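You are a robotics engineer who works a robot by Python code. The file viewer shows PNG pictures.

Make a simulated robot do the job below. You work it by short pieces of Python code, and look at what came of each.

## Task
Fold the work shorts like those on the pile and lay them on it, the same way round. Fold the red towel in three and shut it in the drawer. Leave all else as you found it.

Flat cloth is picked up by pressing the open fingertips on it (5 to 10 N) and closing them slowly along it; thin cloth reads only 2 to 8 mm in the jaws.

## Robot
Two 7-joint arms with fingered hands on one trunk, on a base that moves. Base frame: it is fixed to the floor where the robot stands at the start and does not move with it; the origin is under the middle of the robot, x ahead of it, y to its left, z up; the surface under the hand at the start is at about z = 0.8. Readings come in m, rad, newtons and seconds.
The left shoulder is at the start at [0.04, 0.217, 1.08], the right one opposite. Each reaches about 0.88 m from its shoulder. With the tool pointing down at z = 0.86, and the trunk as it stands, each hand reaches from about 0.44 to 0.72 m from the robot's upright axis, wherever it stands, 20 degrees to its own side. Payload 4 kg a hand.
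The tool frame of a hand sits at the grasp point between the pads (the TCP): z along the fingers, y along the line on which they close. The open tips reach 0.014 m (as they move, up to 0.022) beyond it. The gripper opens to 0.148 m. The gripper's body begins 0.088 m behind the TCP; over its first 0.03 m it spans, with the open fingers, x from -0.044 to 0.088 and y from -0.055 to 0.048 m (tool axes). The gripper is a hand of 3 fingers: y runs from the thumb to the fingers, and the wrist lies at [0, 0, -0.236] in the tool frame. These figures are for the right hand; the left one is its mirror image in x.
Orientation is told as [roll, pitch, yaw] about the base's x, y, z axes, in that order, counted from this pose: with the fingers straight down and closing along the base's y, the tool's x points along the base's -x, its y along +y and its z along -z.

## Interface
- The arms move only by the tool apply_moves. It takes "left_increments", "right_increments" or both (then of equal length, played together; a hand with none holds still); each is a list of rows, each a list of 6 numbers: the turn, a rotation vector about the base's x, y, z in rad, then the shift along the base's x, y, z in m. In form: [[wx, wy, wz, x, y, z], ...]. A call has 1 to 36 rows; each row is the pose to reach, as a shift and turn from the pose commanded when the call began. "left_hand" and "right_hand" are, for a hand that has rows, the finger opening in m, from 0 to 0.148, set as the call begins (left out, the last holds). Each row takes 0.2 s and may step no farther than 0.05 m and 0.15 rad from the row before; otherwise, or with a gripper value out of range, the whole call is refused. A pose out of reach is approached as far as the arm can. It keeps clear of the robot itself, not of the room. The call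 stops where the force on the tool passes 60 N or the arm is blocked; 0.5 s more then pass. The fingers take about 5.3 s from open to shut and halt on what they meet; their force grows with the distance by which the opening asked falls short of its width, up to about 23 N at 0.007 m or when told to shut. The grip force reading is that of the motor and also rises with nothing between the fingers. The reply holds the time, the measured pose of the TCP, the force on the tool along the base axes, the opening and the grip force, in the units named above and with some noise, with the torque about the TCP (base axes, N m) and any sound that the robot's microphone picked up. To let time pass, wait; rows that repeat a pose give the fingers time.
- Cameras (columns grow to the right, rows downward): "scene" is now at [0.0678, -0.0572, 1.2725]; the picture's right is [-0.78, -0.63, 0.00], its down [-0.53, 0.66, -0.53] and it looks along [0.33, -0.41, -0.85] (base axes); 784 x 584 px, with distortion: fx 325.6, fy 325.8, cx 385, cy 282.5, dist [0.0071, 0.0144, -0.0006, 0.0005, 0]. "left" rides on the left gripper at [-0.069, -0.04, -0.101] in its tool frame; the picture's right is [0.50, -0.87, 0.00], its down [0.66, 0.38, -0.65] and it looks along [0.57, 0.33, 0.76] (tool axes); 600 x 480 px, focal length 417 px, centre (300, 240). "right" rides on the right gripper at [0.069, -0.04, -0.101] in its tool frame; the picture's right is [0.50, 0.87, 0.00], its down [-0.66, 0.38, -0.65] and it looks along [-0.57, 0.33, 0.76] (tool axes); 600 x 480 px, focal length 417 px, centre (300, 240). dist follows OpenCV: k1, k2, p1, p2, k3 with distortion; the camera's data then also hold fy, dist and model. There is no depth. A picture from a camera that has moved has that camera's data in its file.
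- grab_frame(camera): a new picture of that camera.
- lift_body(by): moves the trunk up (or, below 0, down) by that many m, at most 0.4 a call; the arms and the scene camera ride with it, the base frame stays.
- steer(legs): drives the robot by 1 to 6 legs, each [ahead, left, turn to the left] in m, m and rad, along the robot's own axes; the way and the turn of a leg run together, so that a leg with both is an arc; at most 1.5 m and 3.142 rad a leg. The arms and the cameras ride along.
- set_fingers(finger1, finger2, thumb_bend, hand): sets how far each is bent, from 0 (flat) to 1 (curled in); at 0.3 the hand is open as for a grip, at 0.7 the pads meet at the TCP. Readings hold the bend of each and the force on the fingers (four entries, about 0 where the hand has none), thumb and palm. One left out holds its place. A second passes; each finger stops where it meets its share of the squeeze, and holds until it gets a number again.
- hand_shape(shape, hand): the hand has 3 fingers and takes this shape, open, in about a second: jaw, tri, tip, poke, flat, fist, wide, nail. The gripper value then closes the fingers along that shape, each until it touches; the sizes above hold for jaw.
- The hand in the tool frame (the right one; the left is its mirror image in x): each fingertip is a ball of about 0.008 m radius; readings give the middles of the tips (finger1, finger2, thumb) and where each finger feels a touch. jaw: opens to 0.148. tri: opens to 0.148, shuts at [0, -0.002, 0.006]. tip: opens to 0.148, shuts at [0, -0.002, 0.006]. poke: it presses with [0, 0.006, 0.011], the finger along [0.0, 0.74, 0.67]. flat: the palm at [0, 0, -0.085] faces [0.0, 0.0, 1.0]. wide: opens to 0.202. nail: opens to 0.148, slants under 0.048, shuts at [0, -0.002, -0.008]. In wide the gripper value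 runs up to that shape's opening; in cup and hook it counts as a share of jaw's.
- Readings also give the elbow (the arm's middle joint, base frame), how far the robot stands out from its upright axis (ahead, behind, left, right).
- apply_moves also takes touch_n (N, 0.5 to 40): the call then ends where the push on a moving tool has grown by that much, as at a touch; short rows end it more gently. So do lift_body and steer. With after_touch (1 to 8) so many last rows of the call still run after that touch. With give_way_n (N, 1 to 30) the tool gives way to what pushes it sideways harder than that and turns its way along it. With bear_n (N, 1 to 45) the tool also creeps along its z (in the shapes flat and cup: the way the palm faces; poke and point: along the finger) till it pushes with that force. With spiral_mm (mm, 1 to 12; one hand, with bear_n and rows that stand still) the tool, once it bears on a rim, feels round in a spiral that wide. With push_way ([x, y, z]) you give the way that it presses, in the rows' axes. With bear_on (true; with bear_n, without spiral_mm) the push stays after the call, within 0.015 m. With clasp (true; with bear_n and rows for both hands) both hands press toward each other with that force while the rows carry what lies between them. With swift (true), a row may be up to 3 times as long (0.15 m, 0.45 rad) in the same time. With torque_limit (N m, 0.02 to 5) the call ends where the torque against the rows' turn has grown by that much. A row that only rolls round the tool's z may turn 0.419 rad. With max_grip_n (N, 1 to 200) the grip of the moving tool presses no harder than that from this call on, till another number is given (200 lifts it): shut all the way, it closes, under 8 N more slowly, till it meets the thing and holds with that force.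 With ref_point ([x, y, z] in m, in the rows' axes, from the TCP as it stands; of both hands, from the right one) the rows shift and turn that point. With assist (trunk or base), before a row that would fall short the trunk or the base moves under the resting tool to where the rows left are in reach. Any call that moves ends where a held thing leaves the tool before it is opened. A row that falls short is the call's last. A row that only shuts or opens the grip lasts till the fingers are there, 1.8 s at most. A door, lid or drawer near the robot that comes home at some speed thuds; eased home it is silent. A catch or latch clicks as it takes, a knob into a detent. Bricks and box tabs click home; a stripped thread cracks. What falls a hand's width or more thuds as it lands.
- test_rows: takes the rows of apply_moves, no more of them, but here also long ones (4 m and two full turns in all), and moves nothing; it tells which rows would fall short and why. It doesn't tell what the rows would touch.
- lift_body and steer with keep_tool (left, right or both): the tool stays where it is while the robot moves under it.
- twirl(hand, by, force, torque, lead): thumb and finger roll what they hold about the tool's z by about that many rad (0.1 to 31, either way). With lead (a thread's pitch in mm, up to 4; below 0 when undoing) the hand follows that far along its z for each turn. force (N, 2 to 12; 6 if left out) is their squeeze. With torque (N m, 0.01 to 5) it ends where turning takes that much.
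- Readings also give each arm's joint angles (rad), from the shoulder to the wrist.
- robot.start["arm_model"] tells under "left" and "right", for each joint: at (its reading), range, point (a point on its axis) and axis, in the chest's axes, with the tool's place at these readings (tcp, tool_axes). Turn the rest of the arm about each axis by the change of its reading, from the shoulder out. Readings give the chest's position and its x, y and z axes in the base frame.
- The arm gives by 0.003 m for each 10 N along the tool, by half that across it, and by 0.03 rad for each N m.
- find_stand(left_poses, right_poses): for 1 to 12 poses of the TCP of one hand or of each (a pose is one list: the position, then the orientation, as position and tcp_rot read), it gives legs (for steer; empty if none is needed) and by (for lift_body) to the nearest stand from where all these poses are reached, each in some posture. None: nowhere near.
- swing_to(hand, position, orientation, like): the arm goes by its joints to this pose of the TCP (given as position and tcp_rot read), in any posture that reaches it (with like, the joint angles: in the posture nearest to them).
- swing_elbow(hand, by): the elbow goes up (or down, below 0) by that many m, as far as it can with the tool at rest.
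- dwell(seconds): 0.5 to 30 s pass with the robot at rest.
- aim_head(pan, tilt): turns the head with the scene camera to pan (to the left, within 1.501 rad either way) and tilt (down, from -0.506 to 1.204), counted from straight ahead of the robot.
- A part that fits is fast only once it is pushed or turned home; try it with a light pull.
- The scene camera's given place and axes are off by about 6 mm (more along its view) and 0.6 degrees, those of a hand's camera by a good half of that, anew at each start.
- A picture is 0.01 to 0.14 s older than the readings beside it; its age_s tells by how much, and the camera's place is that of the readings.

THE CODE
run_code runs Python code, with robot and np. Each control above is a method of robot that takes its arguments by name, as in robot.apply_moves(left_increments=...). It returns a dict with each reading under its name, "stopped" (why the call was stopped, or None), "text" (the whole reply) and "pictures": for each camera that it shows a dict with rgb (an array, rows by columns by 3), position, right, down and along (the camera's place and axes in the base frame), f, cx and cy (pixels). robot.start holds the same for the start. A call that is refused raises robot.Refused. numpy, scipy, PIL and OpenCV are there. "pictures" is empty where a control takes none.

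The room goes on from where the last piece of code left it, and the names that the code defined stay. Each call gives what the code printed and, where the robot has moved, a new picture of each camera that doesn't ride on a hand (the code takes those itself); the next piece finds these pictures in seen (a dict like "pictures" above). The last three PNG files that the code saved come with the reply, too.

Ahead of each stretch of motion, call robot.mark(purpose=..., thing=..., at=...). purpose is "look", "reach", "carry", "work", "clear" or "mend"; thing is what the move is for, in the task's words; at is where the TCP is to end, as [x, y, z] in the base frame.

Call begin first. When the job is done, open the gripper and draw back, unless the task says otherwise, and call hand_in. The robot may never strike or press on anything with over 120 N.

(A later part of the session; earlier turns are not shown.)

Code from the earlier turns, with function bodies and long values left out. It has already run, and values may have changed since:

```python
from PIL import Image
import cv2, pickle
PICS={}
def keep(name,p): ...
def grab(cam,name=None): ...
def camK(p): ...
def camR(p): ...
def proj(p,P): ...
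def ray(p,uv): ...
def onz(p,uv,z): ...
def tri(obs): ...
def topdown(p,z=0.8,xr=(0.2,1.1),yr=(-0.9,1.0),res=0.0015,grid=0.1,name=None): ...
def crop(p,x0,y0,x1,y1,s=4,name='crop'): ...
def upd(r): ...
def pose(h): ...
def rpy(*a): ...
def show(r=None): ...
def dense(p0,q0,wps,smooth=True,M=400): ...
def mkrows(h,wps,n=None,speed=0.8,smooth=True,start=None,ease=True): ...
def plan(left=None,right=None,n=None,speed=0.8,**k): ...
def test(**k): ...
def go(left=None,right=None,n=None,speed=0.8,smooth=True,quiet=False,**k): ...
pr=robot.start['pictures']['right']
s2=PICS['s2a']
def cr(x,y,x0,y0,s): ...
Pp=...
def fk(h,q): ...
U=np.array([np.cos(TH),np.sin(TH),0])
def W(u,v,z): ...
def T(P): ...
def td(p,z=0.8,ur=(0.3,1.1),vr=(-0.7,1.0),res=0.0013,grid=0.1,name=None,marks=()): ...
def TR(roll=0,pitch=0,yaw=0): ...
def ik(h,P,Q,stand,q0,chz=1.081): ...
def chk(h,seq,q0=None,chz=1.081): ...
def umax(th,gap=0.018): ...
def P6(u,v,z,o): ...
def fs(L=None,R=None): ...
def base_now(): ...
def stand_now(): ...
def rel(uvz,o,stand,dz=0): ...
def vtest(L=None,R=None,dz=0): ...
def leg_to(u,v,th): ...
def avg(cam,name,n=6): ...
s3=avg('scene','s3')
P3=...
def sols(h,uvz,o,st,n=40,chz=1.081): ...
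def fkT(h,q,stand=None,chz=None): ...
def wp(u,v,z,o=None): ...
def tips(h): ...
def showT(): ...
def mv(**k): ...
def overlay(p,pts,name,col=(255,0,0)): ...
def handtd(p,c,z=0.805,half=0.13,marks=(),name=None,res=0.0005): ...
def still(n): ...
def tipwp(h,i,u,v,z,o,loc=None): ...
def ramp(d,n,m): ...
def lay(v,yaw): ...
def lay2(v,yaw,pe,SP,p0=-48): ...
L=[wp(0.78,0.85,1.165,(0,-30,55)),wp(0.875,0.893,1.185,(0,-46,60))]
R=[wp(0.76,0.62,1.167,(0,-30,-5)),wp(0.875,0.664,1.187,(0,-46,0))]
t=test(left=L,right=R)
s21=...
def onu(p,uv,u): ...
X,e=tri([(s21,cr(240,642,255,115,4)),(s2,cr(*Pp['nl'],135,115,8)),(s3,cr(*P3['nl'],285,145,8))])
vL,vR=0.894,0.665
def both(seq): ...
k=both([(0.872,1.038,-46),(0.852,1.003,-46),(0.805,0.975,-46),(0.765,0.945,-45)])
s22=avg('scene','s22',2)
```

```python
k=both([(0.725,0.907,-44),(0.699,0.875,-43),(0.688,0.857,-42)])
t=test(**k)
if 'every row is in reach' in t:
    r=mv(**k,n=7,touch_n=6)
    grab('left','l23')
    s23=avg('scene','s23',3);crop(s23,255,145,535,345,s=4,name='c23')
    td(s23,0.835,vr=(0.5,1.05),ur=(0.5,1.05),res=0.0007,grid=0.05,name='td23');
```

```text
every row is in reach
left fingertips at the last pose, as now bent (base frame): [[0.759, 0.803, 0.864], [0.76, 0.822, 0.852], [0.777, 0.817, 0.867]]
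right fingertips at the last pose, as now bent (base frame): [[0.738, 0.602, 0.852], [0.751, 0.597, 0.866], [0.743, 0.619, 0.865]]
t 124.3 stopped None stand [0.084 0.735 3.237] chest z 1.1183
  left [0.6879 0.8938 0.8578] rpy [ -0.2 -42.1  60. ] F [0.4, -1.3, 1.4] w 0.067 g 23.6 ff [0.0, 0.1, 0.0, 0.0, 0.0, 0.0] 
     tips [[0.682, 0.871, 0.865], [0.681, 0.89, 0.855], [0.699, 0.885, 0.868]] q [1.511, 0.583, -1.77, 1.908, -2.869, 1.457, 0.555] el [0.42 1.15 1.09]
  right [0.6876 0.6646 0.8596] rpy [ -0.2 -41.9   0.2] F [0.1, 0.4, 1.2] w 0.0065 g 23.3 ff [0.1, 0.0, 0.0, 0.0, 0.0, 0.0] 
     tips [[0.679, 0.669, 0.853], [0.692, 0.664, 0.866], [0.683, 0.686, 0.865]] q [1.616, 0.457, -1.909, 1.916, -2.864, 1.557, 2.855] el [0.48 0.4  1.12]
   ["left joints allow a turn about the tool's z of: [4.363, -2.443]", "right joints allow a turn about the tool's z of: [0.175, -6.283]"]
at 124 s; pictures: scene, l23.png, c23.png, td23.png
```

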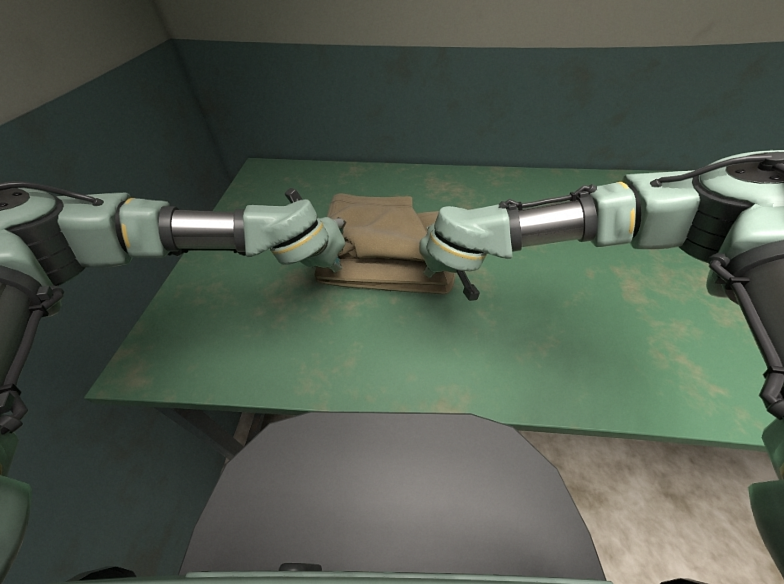

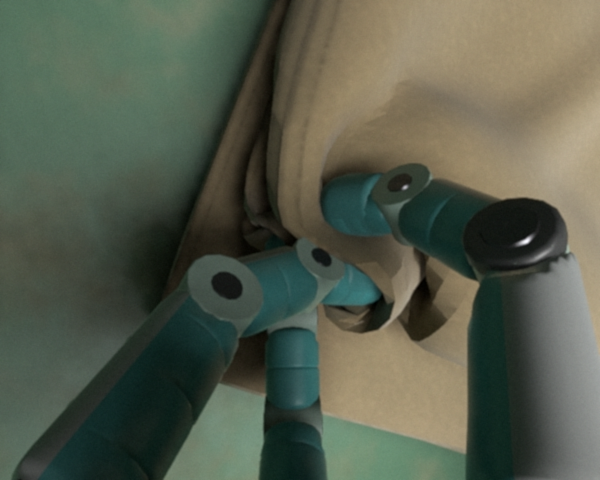

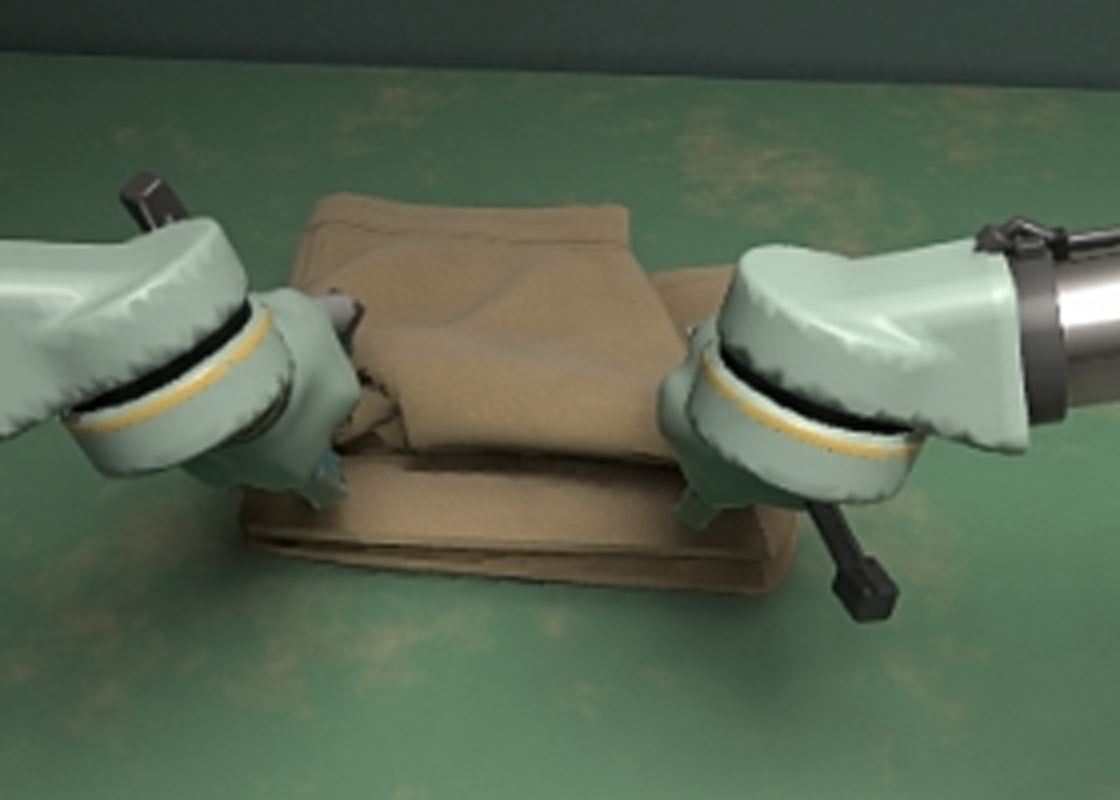

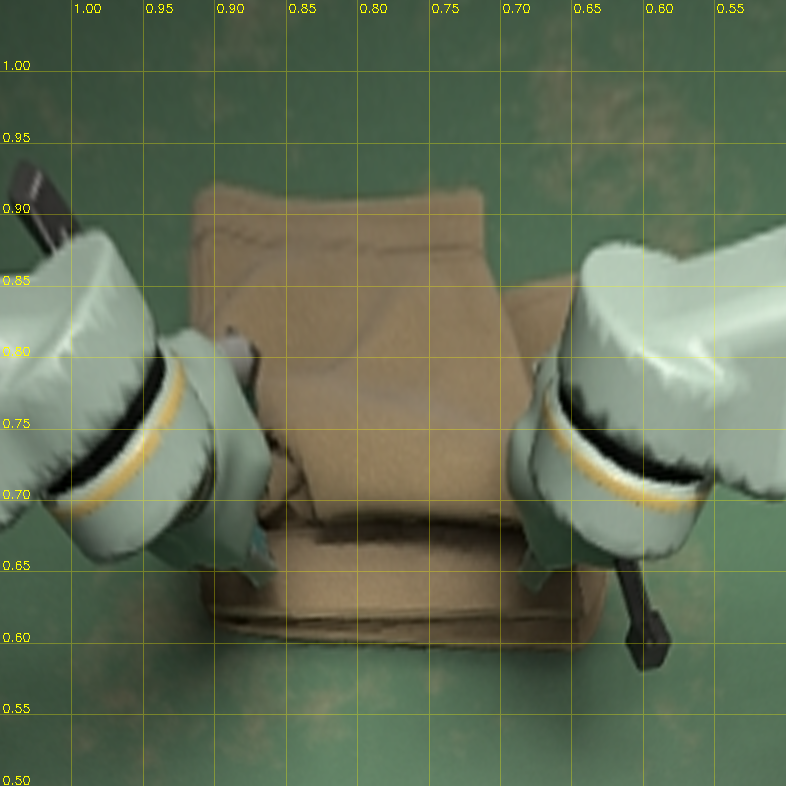

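```python
k=both([(0.669,0.856,-37)])
r=mv(**k,n=3)
robot.mark(purpose='clear',thing='work shorts',at=list(W(0.60,0.95,0.95)))
k=dict(left=[wp(0.668,vL+0.003,0.858,(0,-36,60)),wp(0.665,vL+0.016,0.872,(0,-34,60))],right=[wp(0.668,vR-0.003,0.860,(0,-36,0)),wp(0.665,vR-0.018,0.874,(0,-34,0))])
r=mv(**k,n=14,left_hand=0.07,right_hand=0.07)
grab('left','l24');grab('right','r24')
s24=avg('scene','s24',3);crop(s24,255,145,535,345,s=4,name='c24');
```

```text
t 125.5 stopped None stand [0.084 0.735 3.237] chest z 1.1183
  left [0.6694 0.8943 0.856 ] rpy [ -0.2 -37.   59.8] F [1.0, -1.9, 1.6] w 0.0667 g 23.3 ff [0.0, 0.0, 0.1, 0.0, 0.2, 0.0] 
     tips [[0.662, 0.871, 0.865], [0.663, 0.892, 0.853], [0.683, 0.886, 0.865]] q [1.534, 0.59, -1.763, 1.927, -2.763, 1.487, 0.506] el [0.42 1.15 1.1 ]
  right [0.6693 0.6651 0.858 ] rpy [  0.  -37.2   0.2] F [1.1, 0.9, -0.1] w 0.0065 g 22.7 ff [0.0, 0.0, 0.0, 0.0, 0.0, 0.0] 
     tips [[0.66, 0.669, 0.852], [0.674, 0.665, 0.864], [0.665, 0.686, 0.864]] q [1.623, 0.466, -1.883, 1.939, -2.772, 1.571, 2.819] el [0.48 0.4  1.13]
   ["left joints allow a turn about the tool's z of: [4.189, -2.618]", "right joints allow a turn about the tool's z of: [0.349, -6.283]"]
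t 129.7 stopped None stand [0.084 0.735 3.237] chest z 1.1183
  left [0.6648 0.9097 0.8711] rpy [  0.2 -33.6  60. ] F [-0.1, -0.1, -0.6] w 0.0699 g 0.0 ff [0.0, 0.1, 0.0, 0.0, 0.1, 0.1] 
     tips [[0.668, 0.951, 0.867], [0.637, 0.888, 0.845], [0.698, 0.888, 0.887]] q [1.576, 0.623, -1.744, 1.92, -2.648, 1.499, 0.429] el [0.42 1.16 1.11]
  right [0.6648 0.6469 0.8738] rpy [  0.  -33.7  -0.4] F [0.0, 0.1, -0.3] w 0.0697 g 0.1 ff [0.1, 0.1, 0.0, 0.0, 0.0, 0.1] 
     tips [[0.637, 0.668, 0.848], [0.7, 0.669, 0.889], [0.668, 0.604, 0.868]] q [1.656, 0.524, -1.847, 1.951, -2.662, 1.567, 2.745] el [0.48 0.38 1.14]
   ["left joints allow a turn about the tool's z of: [4.189, -2.793]", "right joints allow a turn about the tool's z of: [0.524, -6.283]"]
at 130 s; pictures: scene, l24.png, r24.png, c24.png
```

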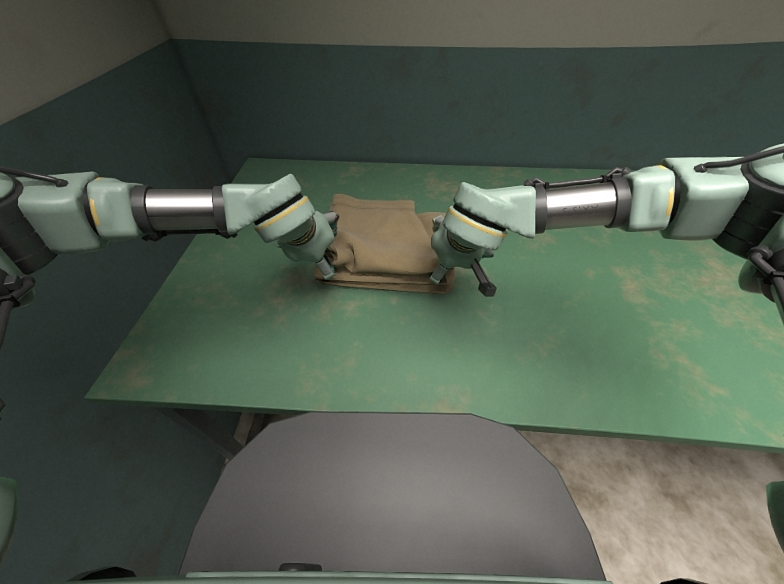

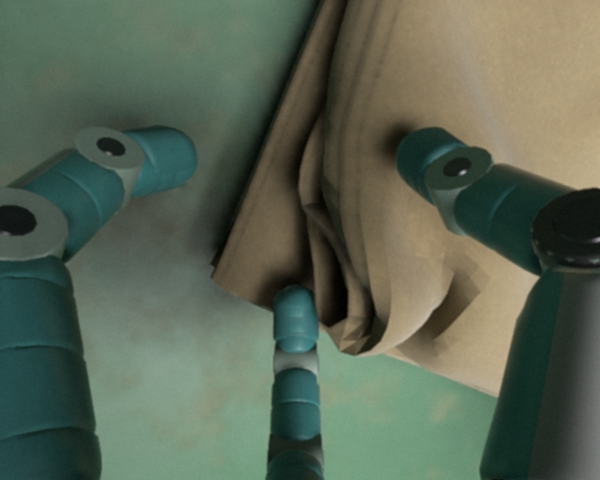

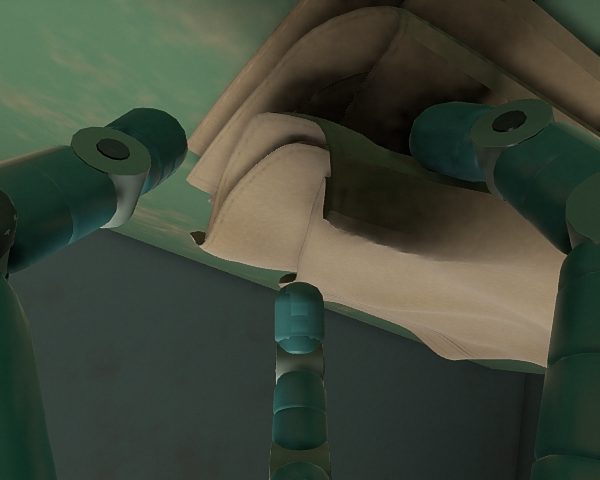

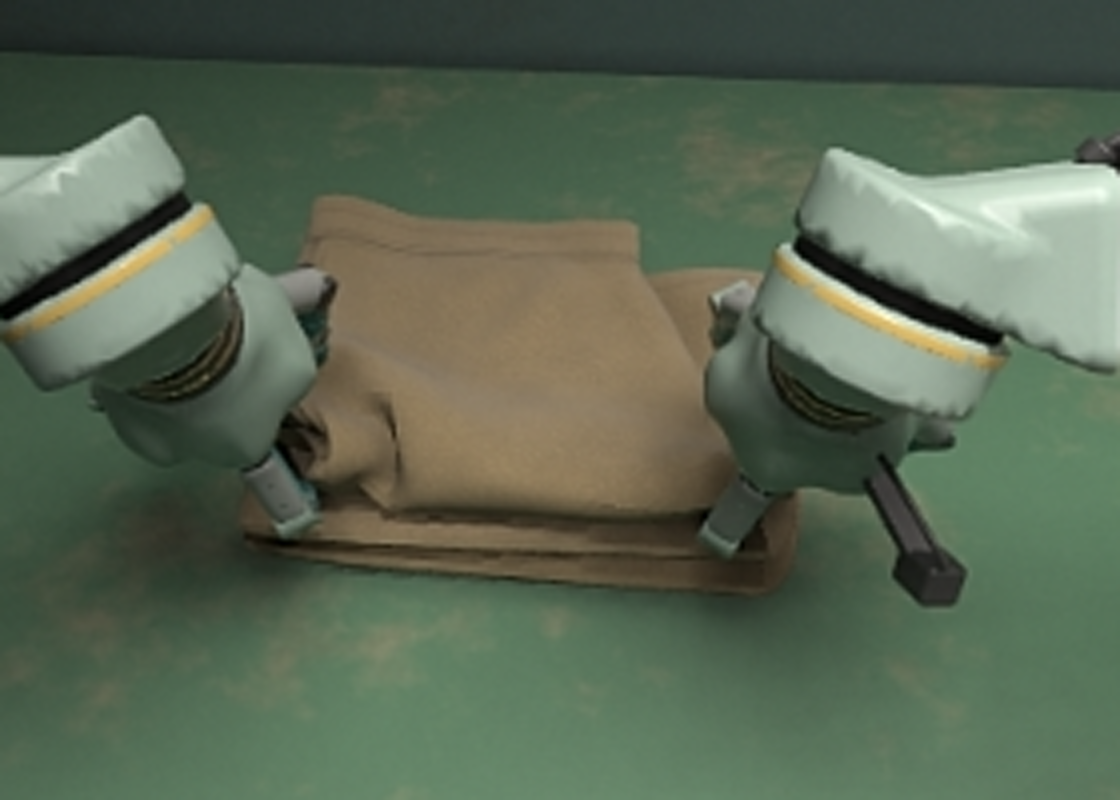

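```python
k=dict(left=[wp(0.64,0.93,0.873,(0,-30,60)),wp(0.62,0.965,0.90,(0,-18,55)),wp(0.63,0.985,0.95,(0,-8,45))],right=[wp(0.638,0.625,0.874,(0,-30,0)),wp(0.615,0.585,0.90,(0,-18,0)),wp(0.62,0.55,0.95,(0,-8,0))])
t=test(**k)
if 'every row is in reach' in t:
    r=mv(**k,n=7)
    grab('left','l25');grab('right','r25')
    s25=avg('scene','s25',5);crop(s25,295,175,475,305,s=7,name='c25');
```

```text
every row is in reach
left fingertips at the last pose, as now bent (base frame): [[0.734, 0.962, 0.946], [0.677, 0.915, 0.938], [0.746, 0.889, 0.948]]
right fingertips at the last pose, as now bent (base frame): [[0.634, 0.515, 0.938], [0.708, 0.508, 0.949], [0.665, 0.447, 0.944]]
t 131.6 stopped None stand [0.084 0.735 3.237] chest z 1.1185
  left [0.6296 0.9841 0.9499] rpy [ 0.  -8.2 45.1] F [0.0, 0.2, -1.0] w 0.0699 g 0.0 ff [0.0, 0.0, 0.0, 0.0, 0.1, 0.0] 
     tips [[0.641, 1.024, 0.946], [0.589, 0.973, 0.938], [0.66, 0.954, 0.949]] q [1.838, 0.689, -1.777, 1.648, -2.007, 1.717, -0.422] el [0.39 1.18 1.19]
  right [0.6199 0.5501 0.9502] rpy [-0.1 -8.1  0.3] F [0.2, 0.7, 0.4] w 0.0694 g 0.0 ff [0.0, 0.0, 0.0, 0.1, 0.0, 0.0] 
     tips [[0.583, 0.571, 0.939], [0.658, 0.571, 0.949], [0.621, 0.507, 0.944]] q [1.868, 0.723, -1.794, 1.796, -2.018, 1.724, 2.149] el [0.43 0.32 1.2 ]
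   ["left joints allow a turn about the tool's z of: [2.618, -3.84]", "right joints allow a turn about the tool's z of: [1.396, -5.236]"]
at 132 s; pictures: scene, l25.png, r25.png, c25.png
```

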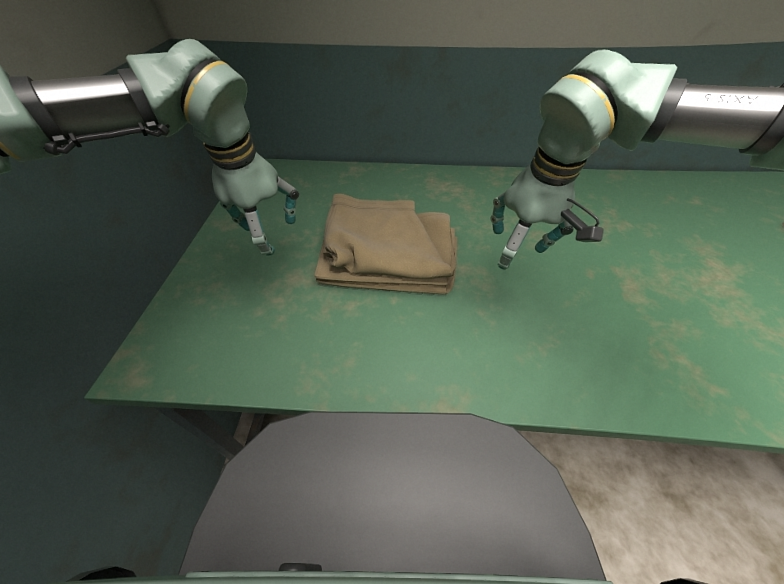

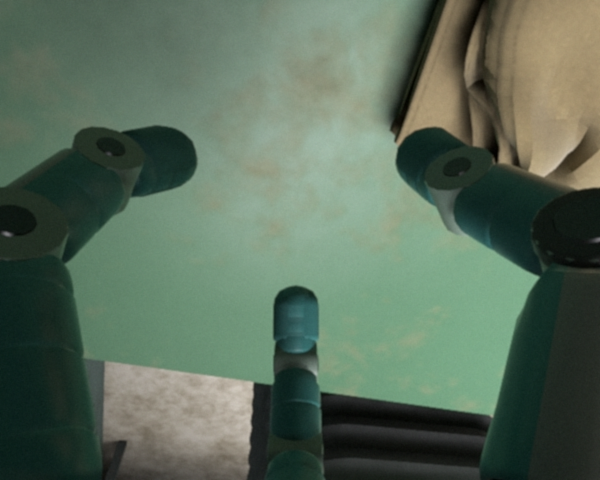

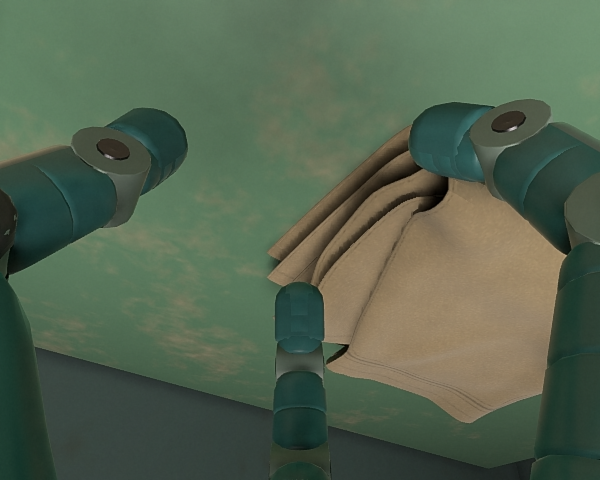

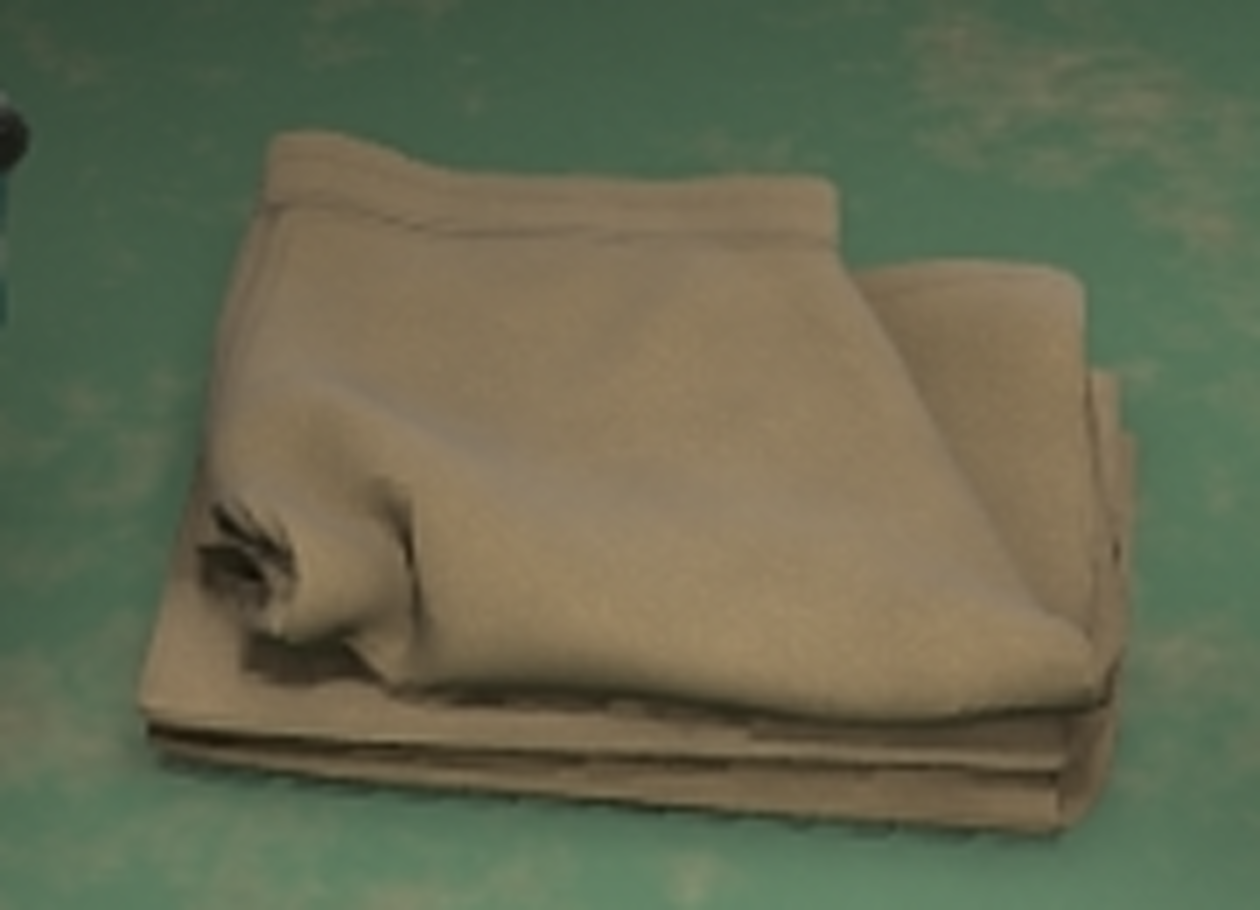

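```python
p=PICS['l24']
im=cv2.resize(p['rgb'][130:420,230:560],None,fx=3.5,fy=3.5,interpolation=cv2.INTER_CUBIC);Image.fromarray(np.clip((im.astype(float)-30)*1.4,0,255).astype(np.uint8)).save('c_l24.png')
p=avg('left','l25',4)
im=cv2.resize(p['rgb'][0:220,380:600],None,fx=4,fy=4,interpolation=cv2.INTER_CUBIC);Image.fromarray(im).save('c_l25.png')
for a,b in(((275,637),(355,354)),((392,683),(410,360)),((395,485),(478,285)),((215,505),(330,200))):
    X,e=tri([(s25,cr(*a,295,175,7)),(PICS['l24'],b)]);print(T(X).round(3),e)
td(s25,0.845,vr=(0.55,1.0),ur=(0.55,1.0),res=0.0006,grid=0.05,name='td25');
```

```text
[0.63  0.866 0.863] [array([-0.3,  0.2]), array([ 2. , -0.3])]
[0.63  0.833 0.848] [array([ 0.5, -0.4]), array([-2.9,  0.4])]
[0.673 0.839 0.878] [array([-1.4,  1.9]), array([14.3, -2.7])]
[0.678 0.896 0.863] [array([-2.2,  1.5]), array([16.4, -2.4])]
at 132 s; pictures: c_l24.png, c_l25.png, td25.png
```

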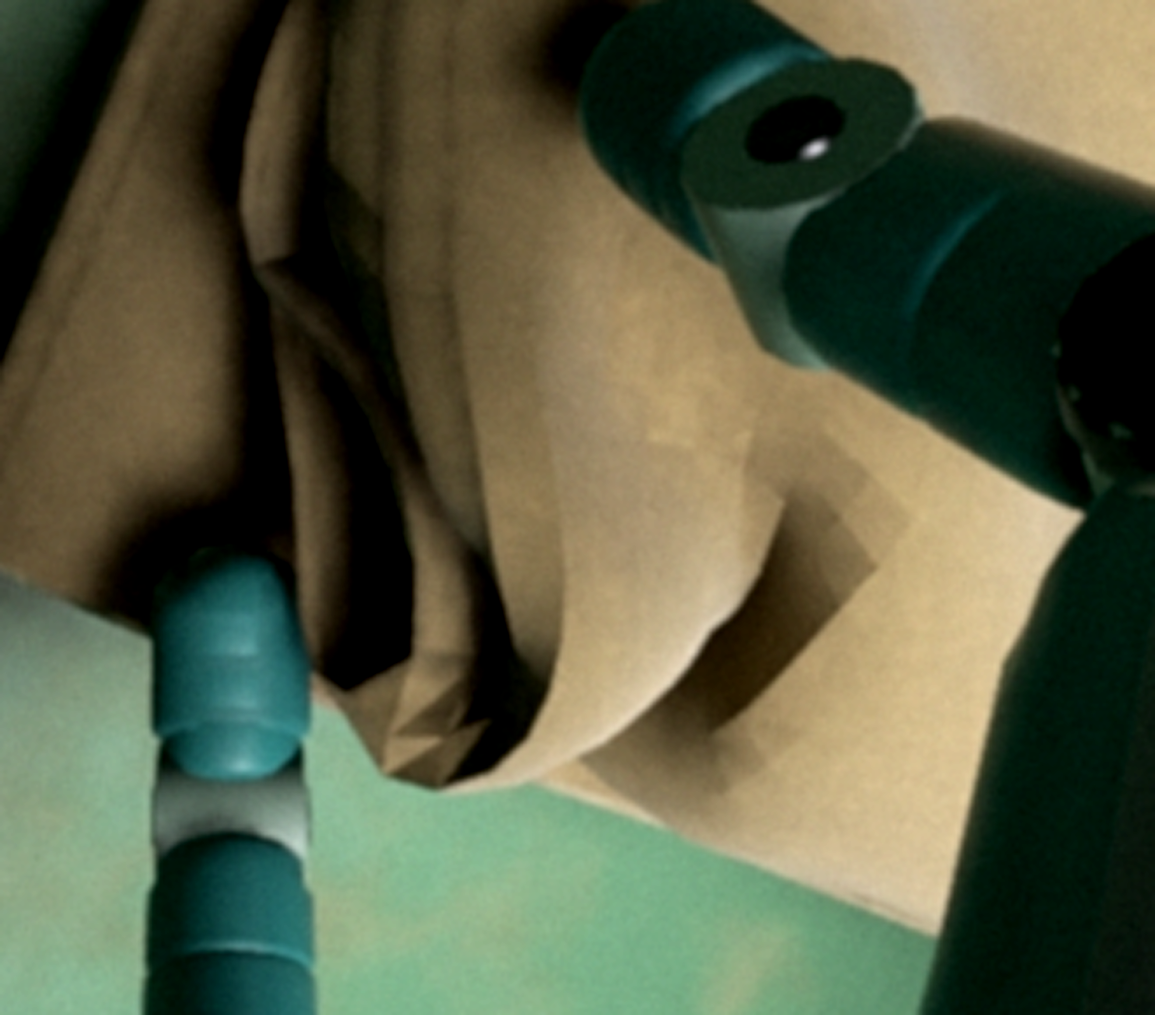

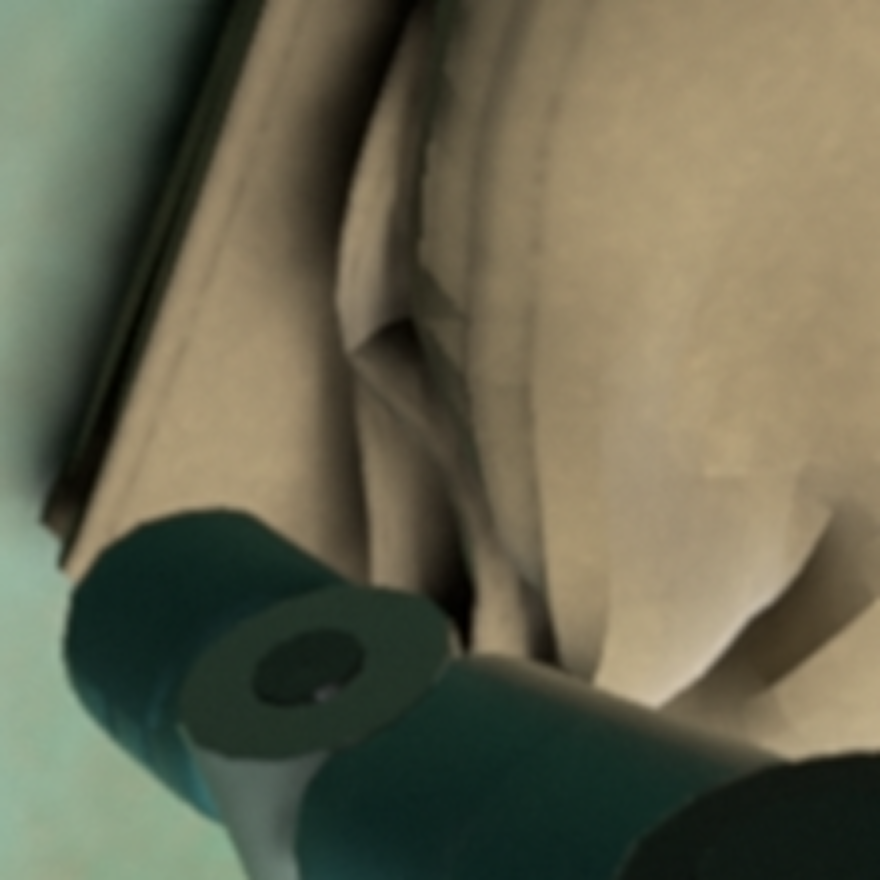

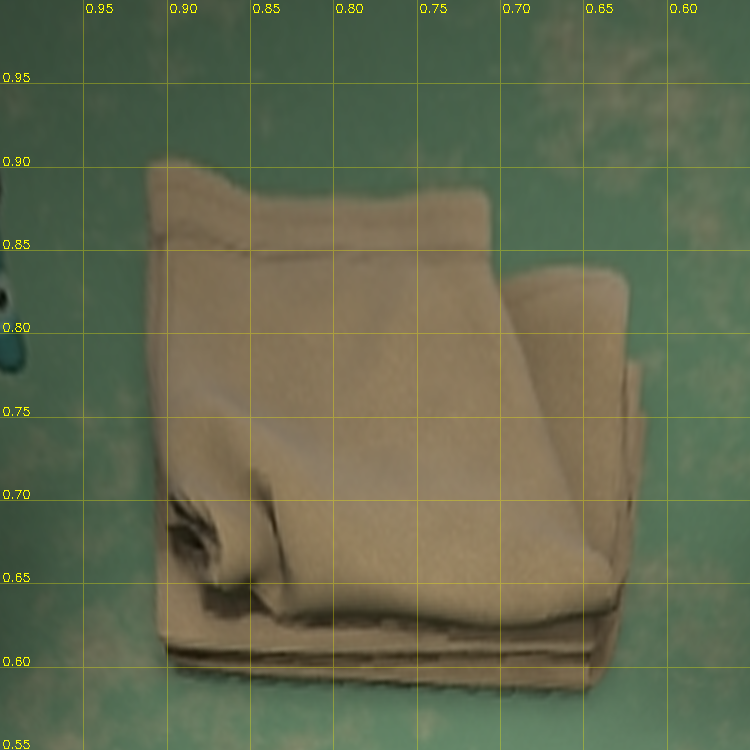

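```python
robot.mark(purpose='mend',thing='work shorts, smooth the kinked end of the fold',at=list(W(0.648,0.925,0.852)))
L=[wp(0.65,0.89,0.945,(-12,-6,45)),wp(0.657,0.826,0.905,(-18,-5,45))]
R=[wp(0.68,0.65,0.915,(0,-3,0)),wp(0.70,0.70,0.885,(0,0,0)),wp(0.70,0.70,0.858,(0,0,0))]
t=test(left=L+[wp(0.657,0.828,0.857,(-18,-5,45)),wp(0.648,0.93,0.85,(-18,-5,45))],right=R)
if 'every row is in reach' in t:
    r=mv(left=L,right=R,n=11,left_hand=0.0)
    r=upd(robot.apply_moves(right_increments=still(7),bear_n=3,bear_on=True));showT()
    grab('left','l26')
```

```text
every row is in reach
left fingertips at the last pose, as now bent (base frame): [[0.748, 0.903, 0.833], [0.69, 0.858, 0.844], [0.758, 0.833, 0.856]]
right fingertips at the last pose, as now bent (base frame): [[0.726, 0.657, 0.851], [0.801, 0.649, 0.852], [0.758, 0.589, 0.851]]
t 134.5 stopped None stand [0.084 0.735 3.237] chest z 1.1186
  left [0.6566 0.8266 0.9052] rpy [-17.8  -5.2  44.9] F [0.2, -0.1, -0.3] w 0.0 g 9.0 ff [0.0, 0.0, 0.0, 0.0, 0.0, 0.0] 
     tips [[0.659, 0.831, 0.896], [0.647, 0.823, 0.899], [0.661, 0.819, 0.9]] q [1.602, 0.457, -1.587, 1.456, -1.868, 1.506, -0.314] el [0.45 1.11 1.13]
  right [0.7    0.7004 0.859 ] rpy [-0.  -0.1 -0.1] F [-0.2, 0.3, 2.7] w 0.0694 g 0.0 ff [0.1, 0.0, 0.0, 0.0, 0.1, 0.0] 
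     tips [[0.662, 0.722, 0.853], [0.737, 0.721, 0.853], [0.7, 0.657, 0.852]] q [1.632, 0.183, -1.796, 1.049, -1.929, 1.695, 1.958] el [0.5  0.5  1.13]
   ["left joints allow a turn about the tool's z of: [2.618, -3.84]", "right joints allow a turn about the tool's z of: [1.047, -4.887]"]
t 136.3 stopped None stand [0.084 0.735 3.237] chest z 1.1185
  left [0.657  0.8265 0.9049] rpy [-17.8  -5.2  44.9] F [0.5, -0.3, -0.8] w 0.0 g 23.0 ff [0.1, 0.0, 0.0, 0.1, 0.1, 0.1] 
     tips [[0.658, 0.831, 0.896], [0.65, 0.823, 0.9], [0.661, 0.821, 0.901]] q [1.602, 0.457, -1.587, 1.454, -1.868, 1.506, -0.314] el [0.45 1.1  1.13]
  right [0.7    0.7004 0.8584] rpy [ 0.   0.  -0.1] F [-0.3, 0.1, 3.3] w 0.0694 g 0.1 ff [0.0, 0.1, 0.1, 0.0, 0.0, 0.0] 
     tips [[0.663, 0.723, 0.852], [0.737, 0.722, 0.852], [0.7, 0.657, 0.852]] q [1.63, 0.182, -1.796, 1.045, -1.927, 1.696, 1.957] el [0.5  0.5  1.13]
   ["right joints allow a turn about the tool's z of: [1.047, -4.887]"]
at 136 s; pictures: scene, l26.png
```

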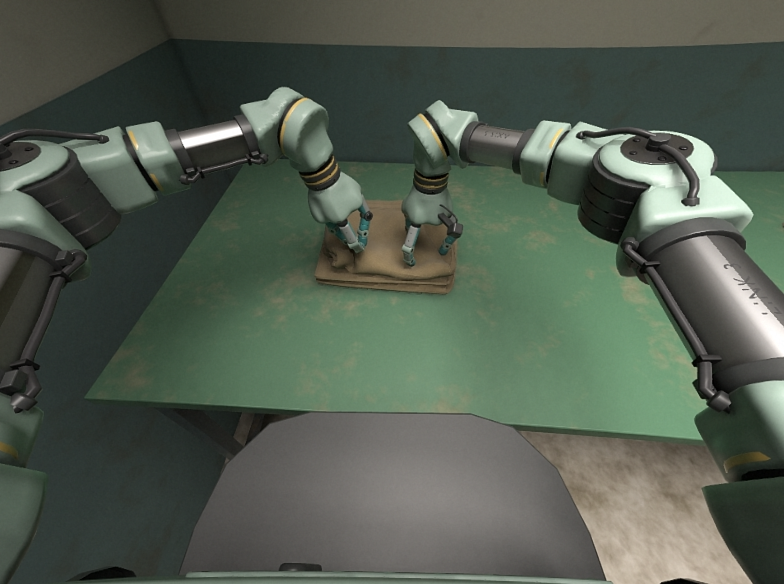

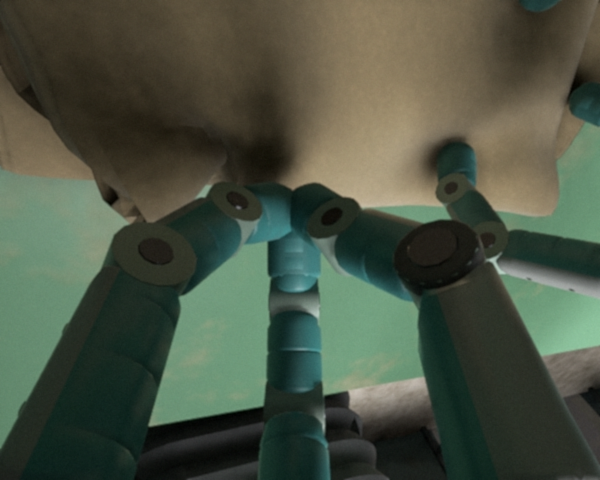

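```python
o=(-12,-4,45)
L=[wp(0.657,0.824,0.872,o),wp(0.656,0.835,0.8655,o),wp(0.652,0.88,0.8645,o),wp(0.648,0.93,0.863,o),wp(0.645,0.96,0.885,(-8,-4,45)),wp(0.64,0.975,0.93,(-3,-4,45))]
r=mv(left=L,speed=0.35)
s27=avg('scene','s27',5);crop(s27,295,175,475,305,s=7,name='c27');grab('left','l27');
```

```text
t 139.7 stopped None stand [0.084 0.735 3.237] chest z 1.1185
  left [0.6396 0.9757 0.9294] rpy [-3.1 -3.7 45.1] F [0.6, 0.2, -0.8] w 0.0 g 22.9 ff [0.0, 0.0, 0.0, 0.1, 0.0, 0.0] 
     tips [[0.64, 0.981, 0.922], [0.633, 0.973, 0.924], [0.644, 0.971, 0.924]] q [1.78, 0.644, -1.768, 1.515, -1.932, 1.712, -0.515] el [0.41 1.16 1.18]
  right [0.7001 0.7006 0.8583] rpy [ 0.   0.  -0.1] F [0.0, 0.2, 2.5] w 0.0694 g 0.1 ff [0.0, 0.0, 0.1, 0.0, 0.0, 0.1] 
     tips [[0.663, 0.723, 0.852], [0.737, 0.722, 0.852], [0.7, 0.657, 0.852]] q [1.63, 0.182, -1.796, 1.045, -1.929, 1.696, 1.957] el [0.5  0.5  1.13]
   ["left joints allow a turn about the tool's z of: [2.443, -4.014]"]
at 140 s; pictures: scene, c27.png, l27.png
```

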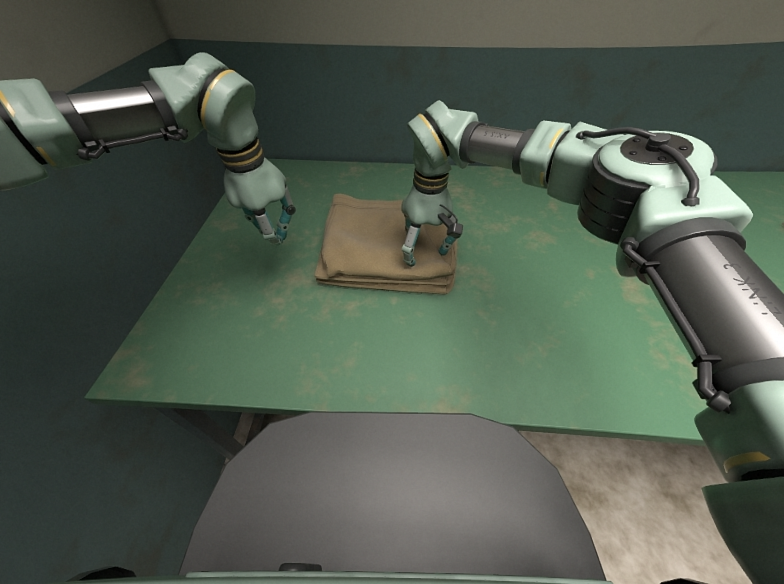

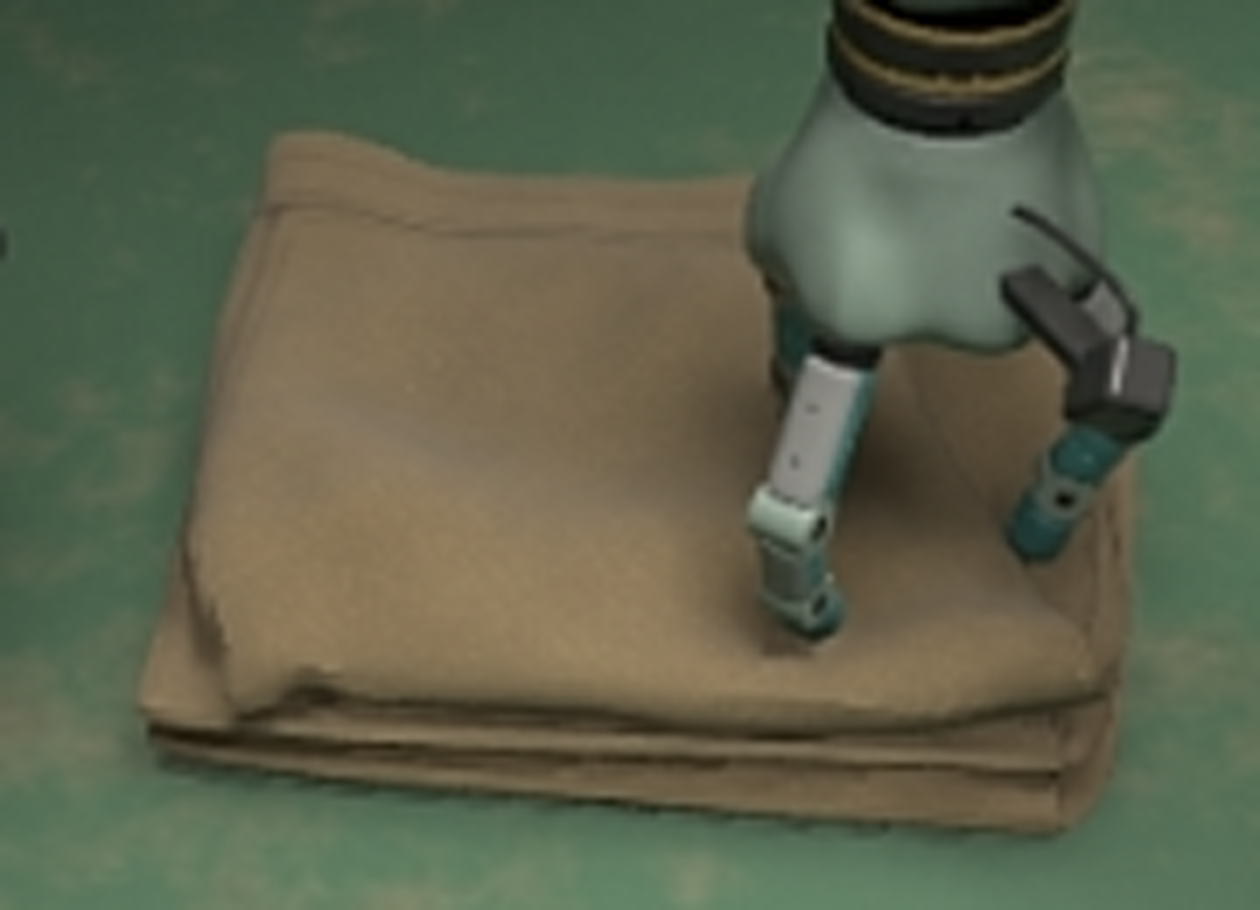

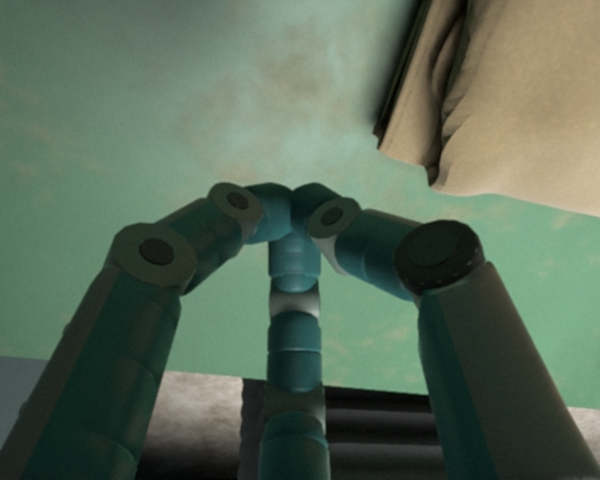

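```python
crop(s2,480,375,784,560,s=4,name='d2');crop(PICS['s0'],265,175,475,355,s=5,name='d0');crop(PICS['s15'],460,385,700,480,s=5,name='d15');
```

```text
at 140 s; pictures: d2.png, d0.png, d15.png
```

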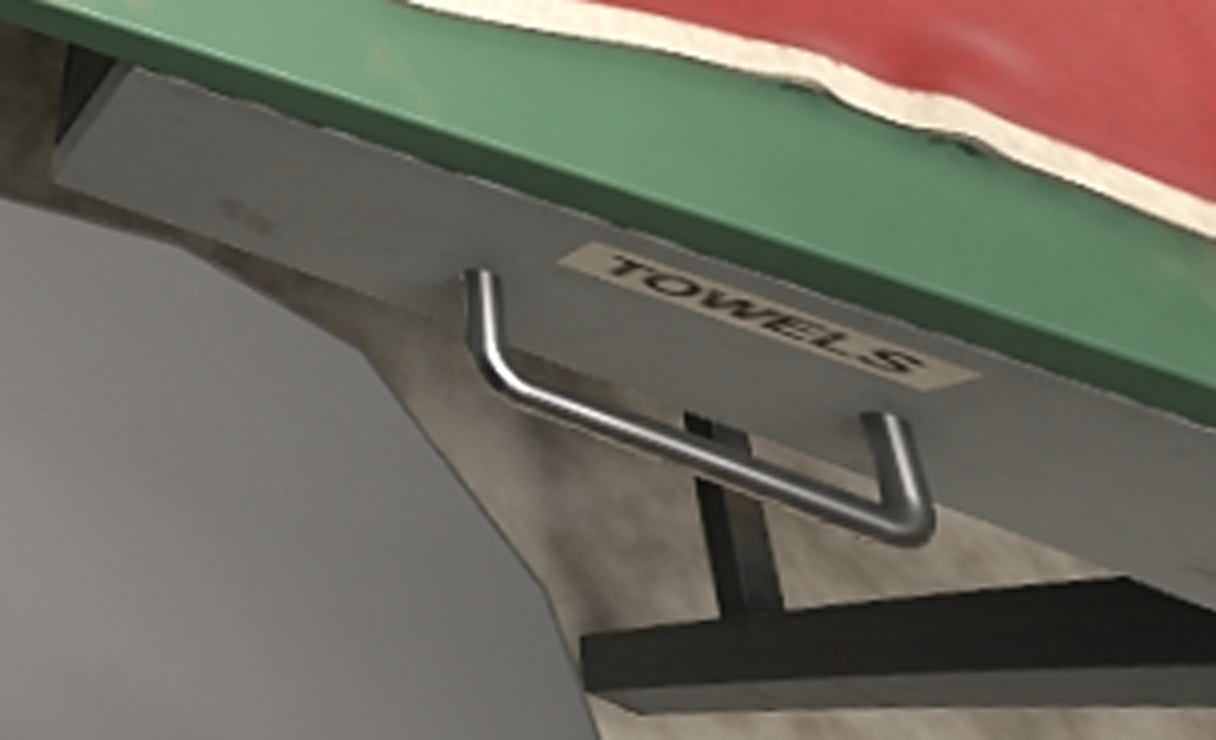

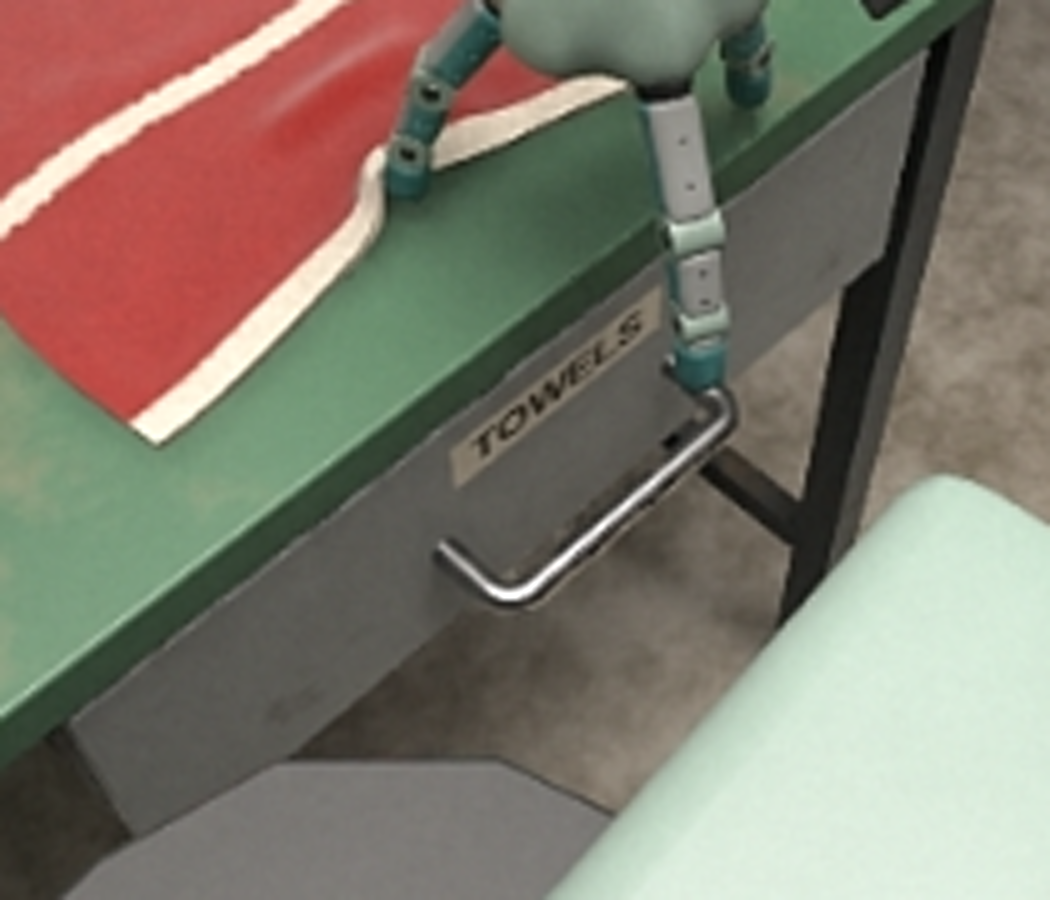

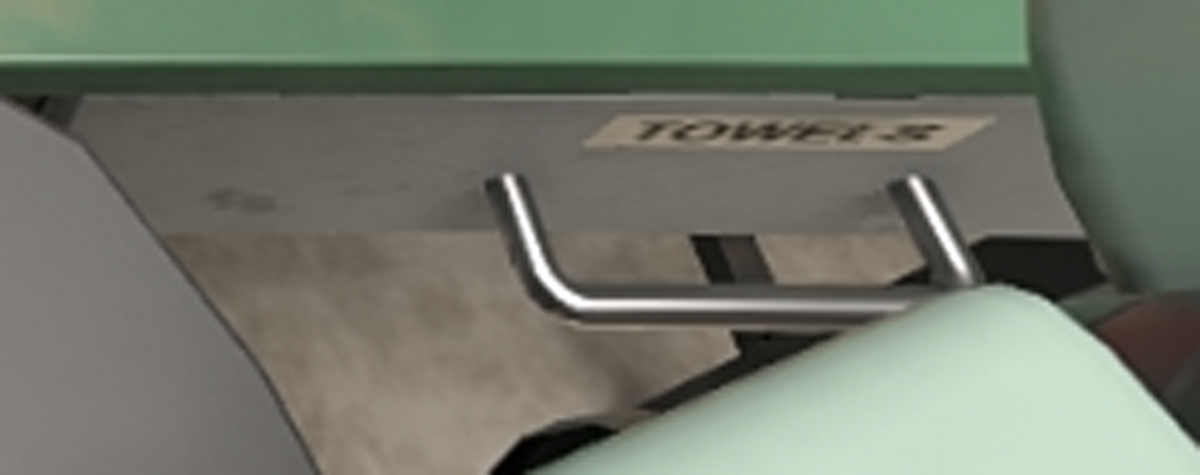

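```python
s0=PICS['s0'];s15=PICS['s15']
def c2(x,y):return (s2,cr(x,y,480,375,4))
def c0(x,y):return (s0,cr(x,y,265,175,5))
def c15(x,y):return (s15,cr(x,y,460,385,5))
for n,obs in dict(postL=[c2(479,277),c0(440,549),c15(503,183),(pr,(243,21))],postR=[c2(882,420),c15(905,184),(pr,(444,160))],
   labBL=[c2(556,262),c0(453,488),c15(581,147),(pr,(251,80))],labTR=[c2(982,375),c15(995,117),(pr,(460,217))],labTL=[c2(594,241),c15(612,116),(pr,(251,81))],labBR=[c2(927,391),c15(944,151),(pr,(447,183))],
   cornR=[c2(915,527),c0(722,407),(pr,(484,108))],topL=[c2(135,68),c0(72,720),c15(85,95)]).items():
    X,e=tri(obs);print(n,T(X).round(3),e)
print('front plane pts',onu(s0,[cr(925,60,265,175,5),cr(882,258,265,175,5),cr(72,720,265,175,5)],0.372).round(3),onu(s2,[cr(58,185,480,375,4)],0.372).round(3))
print('bar',T(onz(s15,[cr(600,303,460,385,5),cr(800,305,460,385,5)],0.70)).round(3),T(onz(s2,[cr(560,405,480,375,4),cr(850,508,480,375,4)],0.70)).round(3),T(onz(pr,[(365,5),(460,85)],0.70)).round(3))
print('leg',T(onz(s2,[cr(582,635,480,375,4),cr(585,690,480,375,4),cr(640,715,480,375,4)],0.0)).round(3))
print('table corner',T(onz(s0,[(490,147)],0.8)).round(3))
```

```text
postL [ 0.46  -0.367  0.462] [array([1.8, 7.9]), array([12.8,  0. ]), array([-5.6, -6.2]), array([ 6.5, 37.3])]
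postR [ 0.337 -0.322  0.787] [array([ -4.7, -10. ]), array([2.8, 1.6]), array([ 11.6, -22.3])]
labBL [ 0.446 -0.355  0.559] [array([0.1, 3.5]), array([ 8.6, -1.1]), array([-7.3, -8.3]), array([8.3, 9.3])]
labTR [ 0.342 -0.327  0.825] [array([-3.8, -7.6]), array([3. , 2.3]), array([  7.3, -15.1])]
labTL [ 0.441 -0.363  0.586] [array([3.7, 9.3]), array([-2.8, -4.4]), array([-0.2,  9.4])]
labBR [ 0.341 -0.325  0.804] [array([-4.3, -7.7]), array([3. , 1.5]), array([  8.5, -16.8])]
cornR [ 0.305 -0.331  0.787] [array([ 3.8, -5.1]), array([-8.3, -1.6]), array([ 33.5, -68.2])]
topL [ 0.382 -0.098  0.75 ] [array([0.2, 1. ]), array([-0.5, -0.3]), array([-0.2, -0.4])]
front plane pts [[ 0.372 -0.57   0.753]
 [ 0.372 -0.571  0.619]
 [ 0.372 -0.097  0.764]] [[ 0.372 -0.096  0.636]]
bar [[ 0.331 -0.267  0.7  ]
 [ 0.33  -0.331  0.7  ]] [[ 0.328 -0.275  0.7  ]
 [ 0.33  -0.368  0.7  ]] [[ 0.332 -0.355  0.7  ]
 [ 0.331 -0.289  0.7  ]]
leg [[ 0.44  -0.635  0.   ]
 [ 0.405 -0.632  0.   ]
 [ 0.404 -0.667  0.   ]]
table corner [[ 0.36 -0.69  0.8 ]]
at 140 s; pictures: none, as the robot has not moved
```

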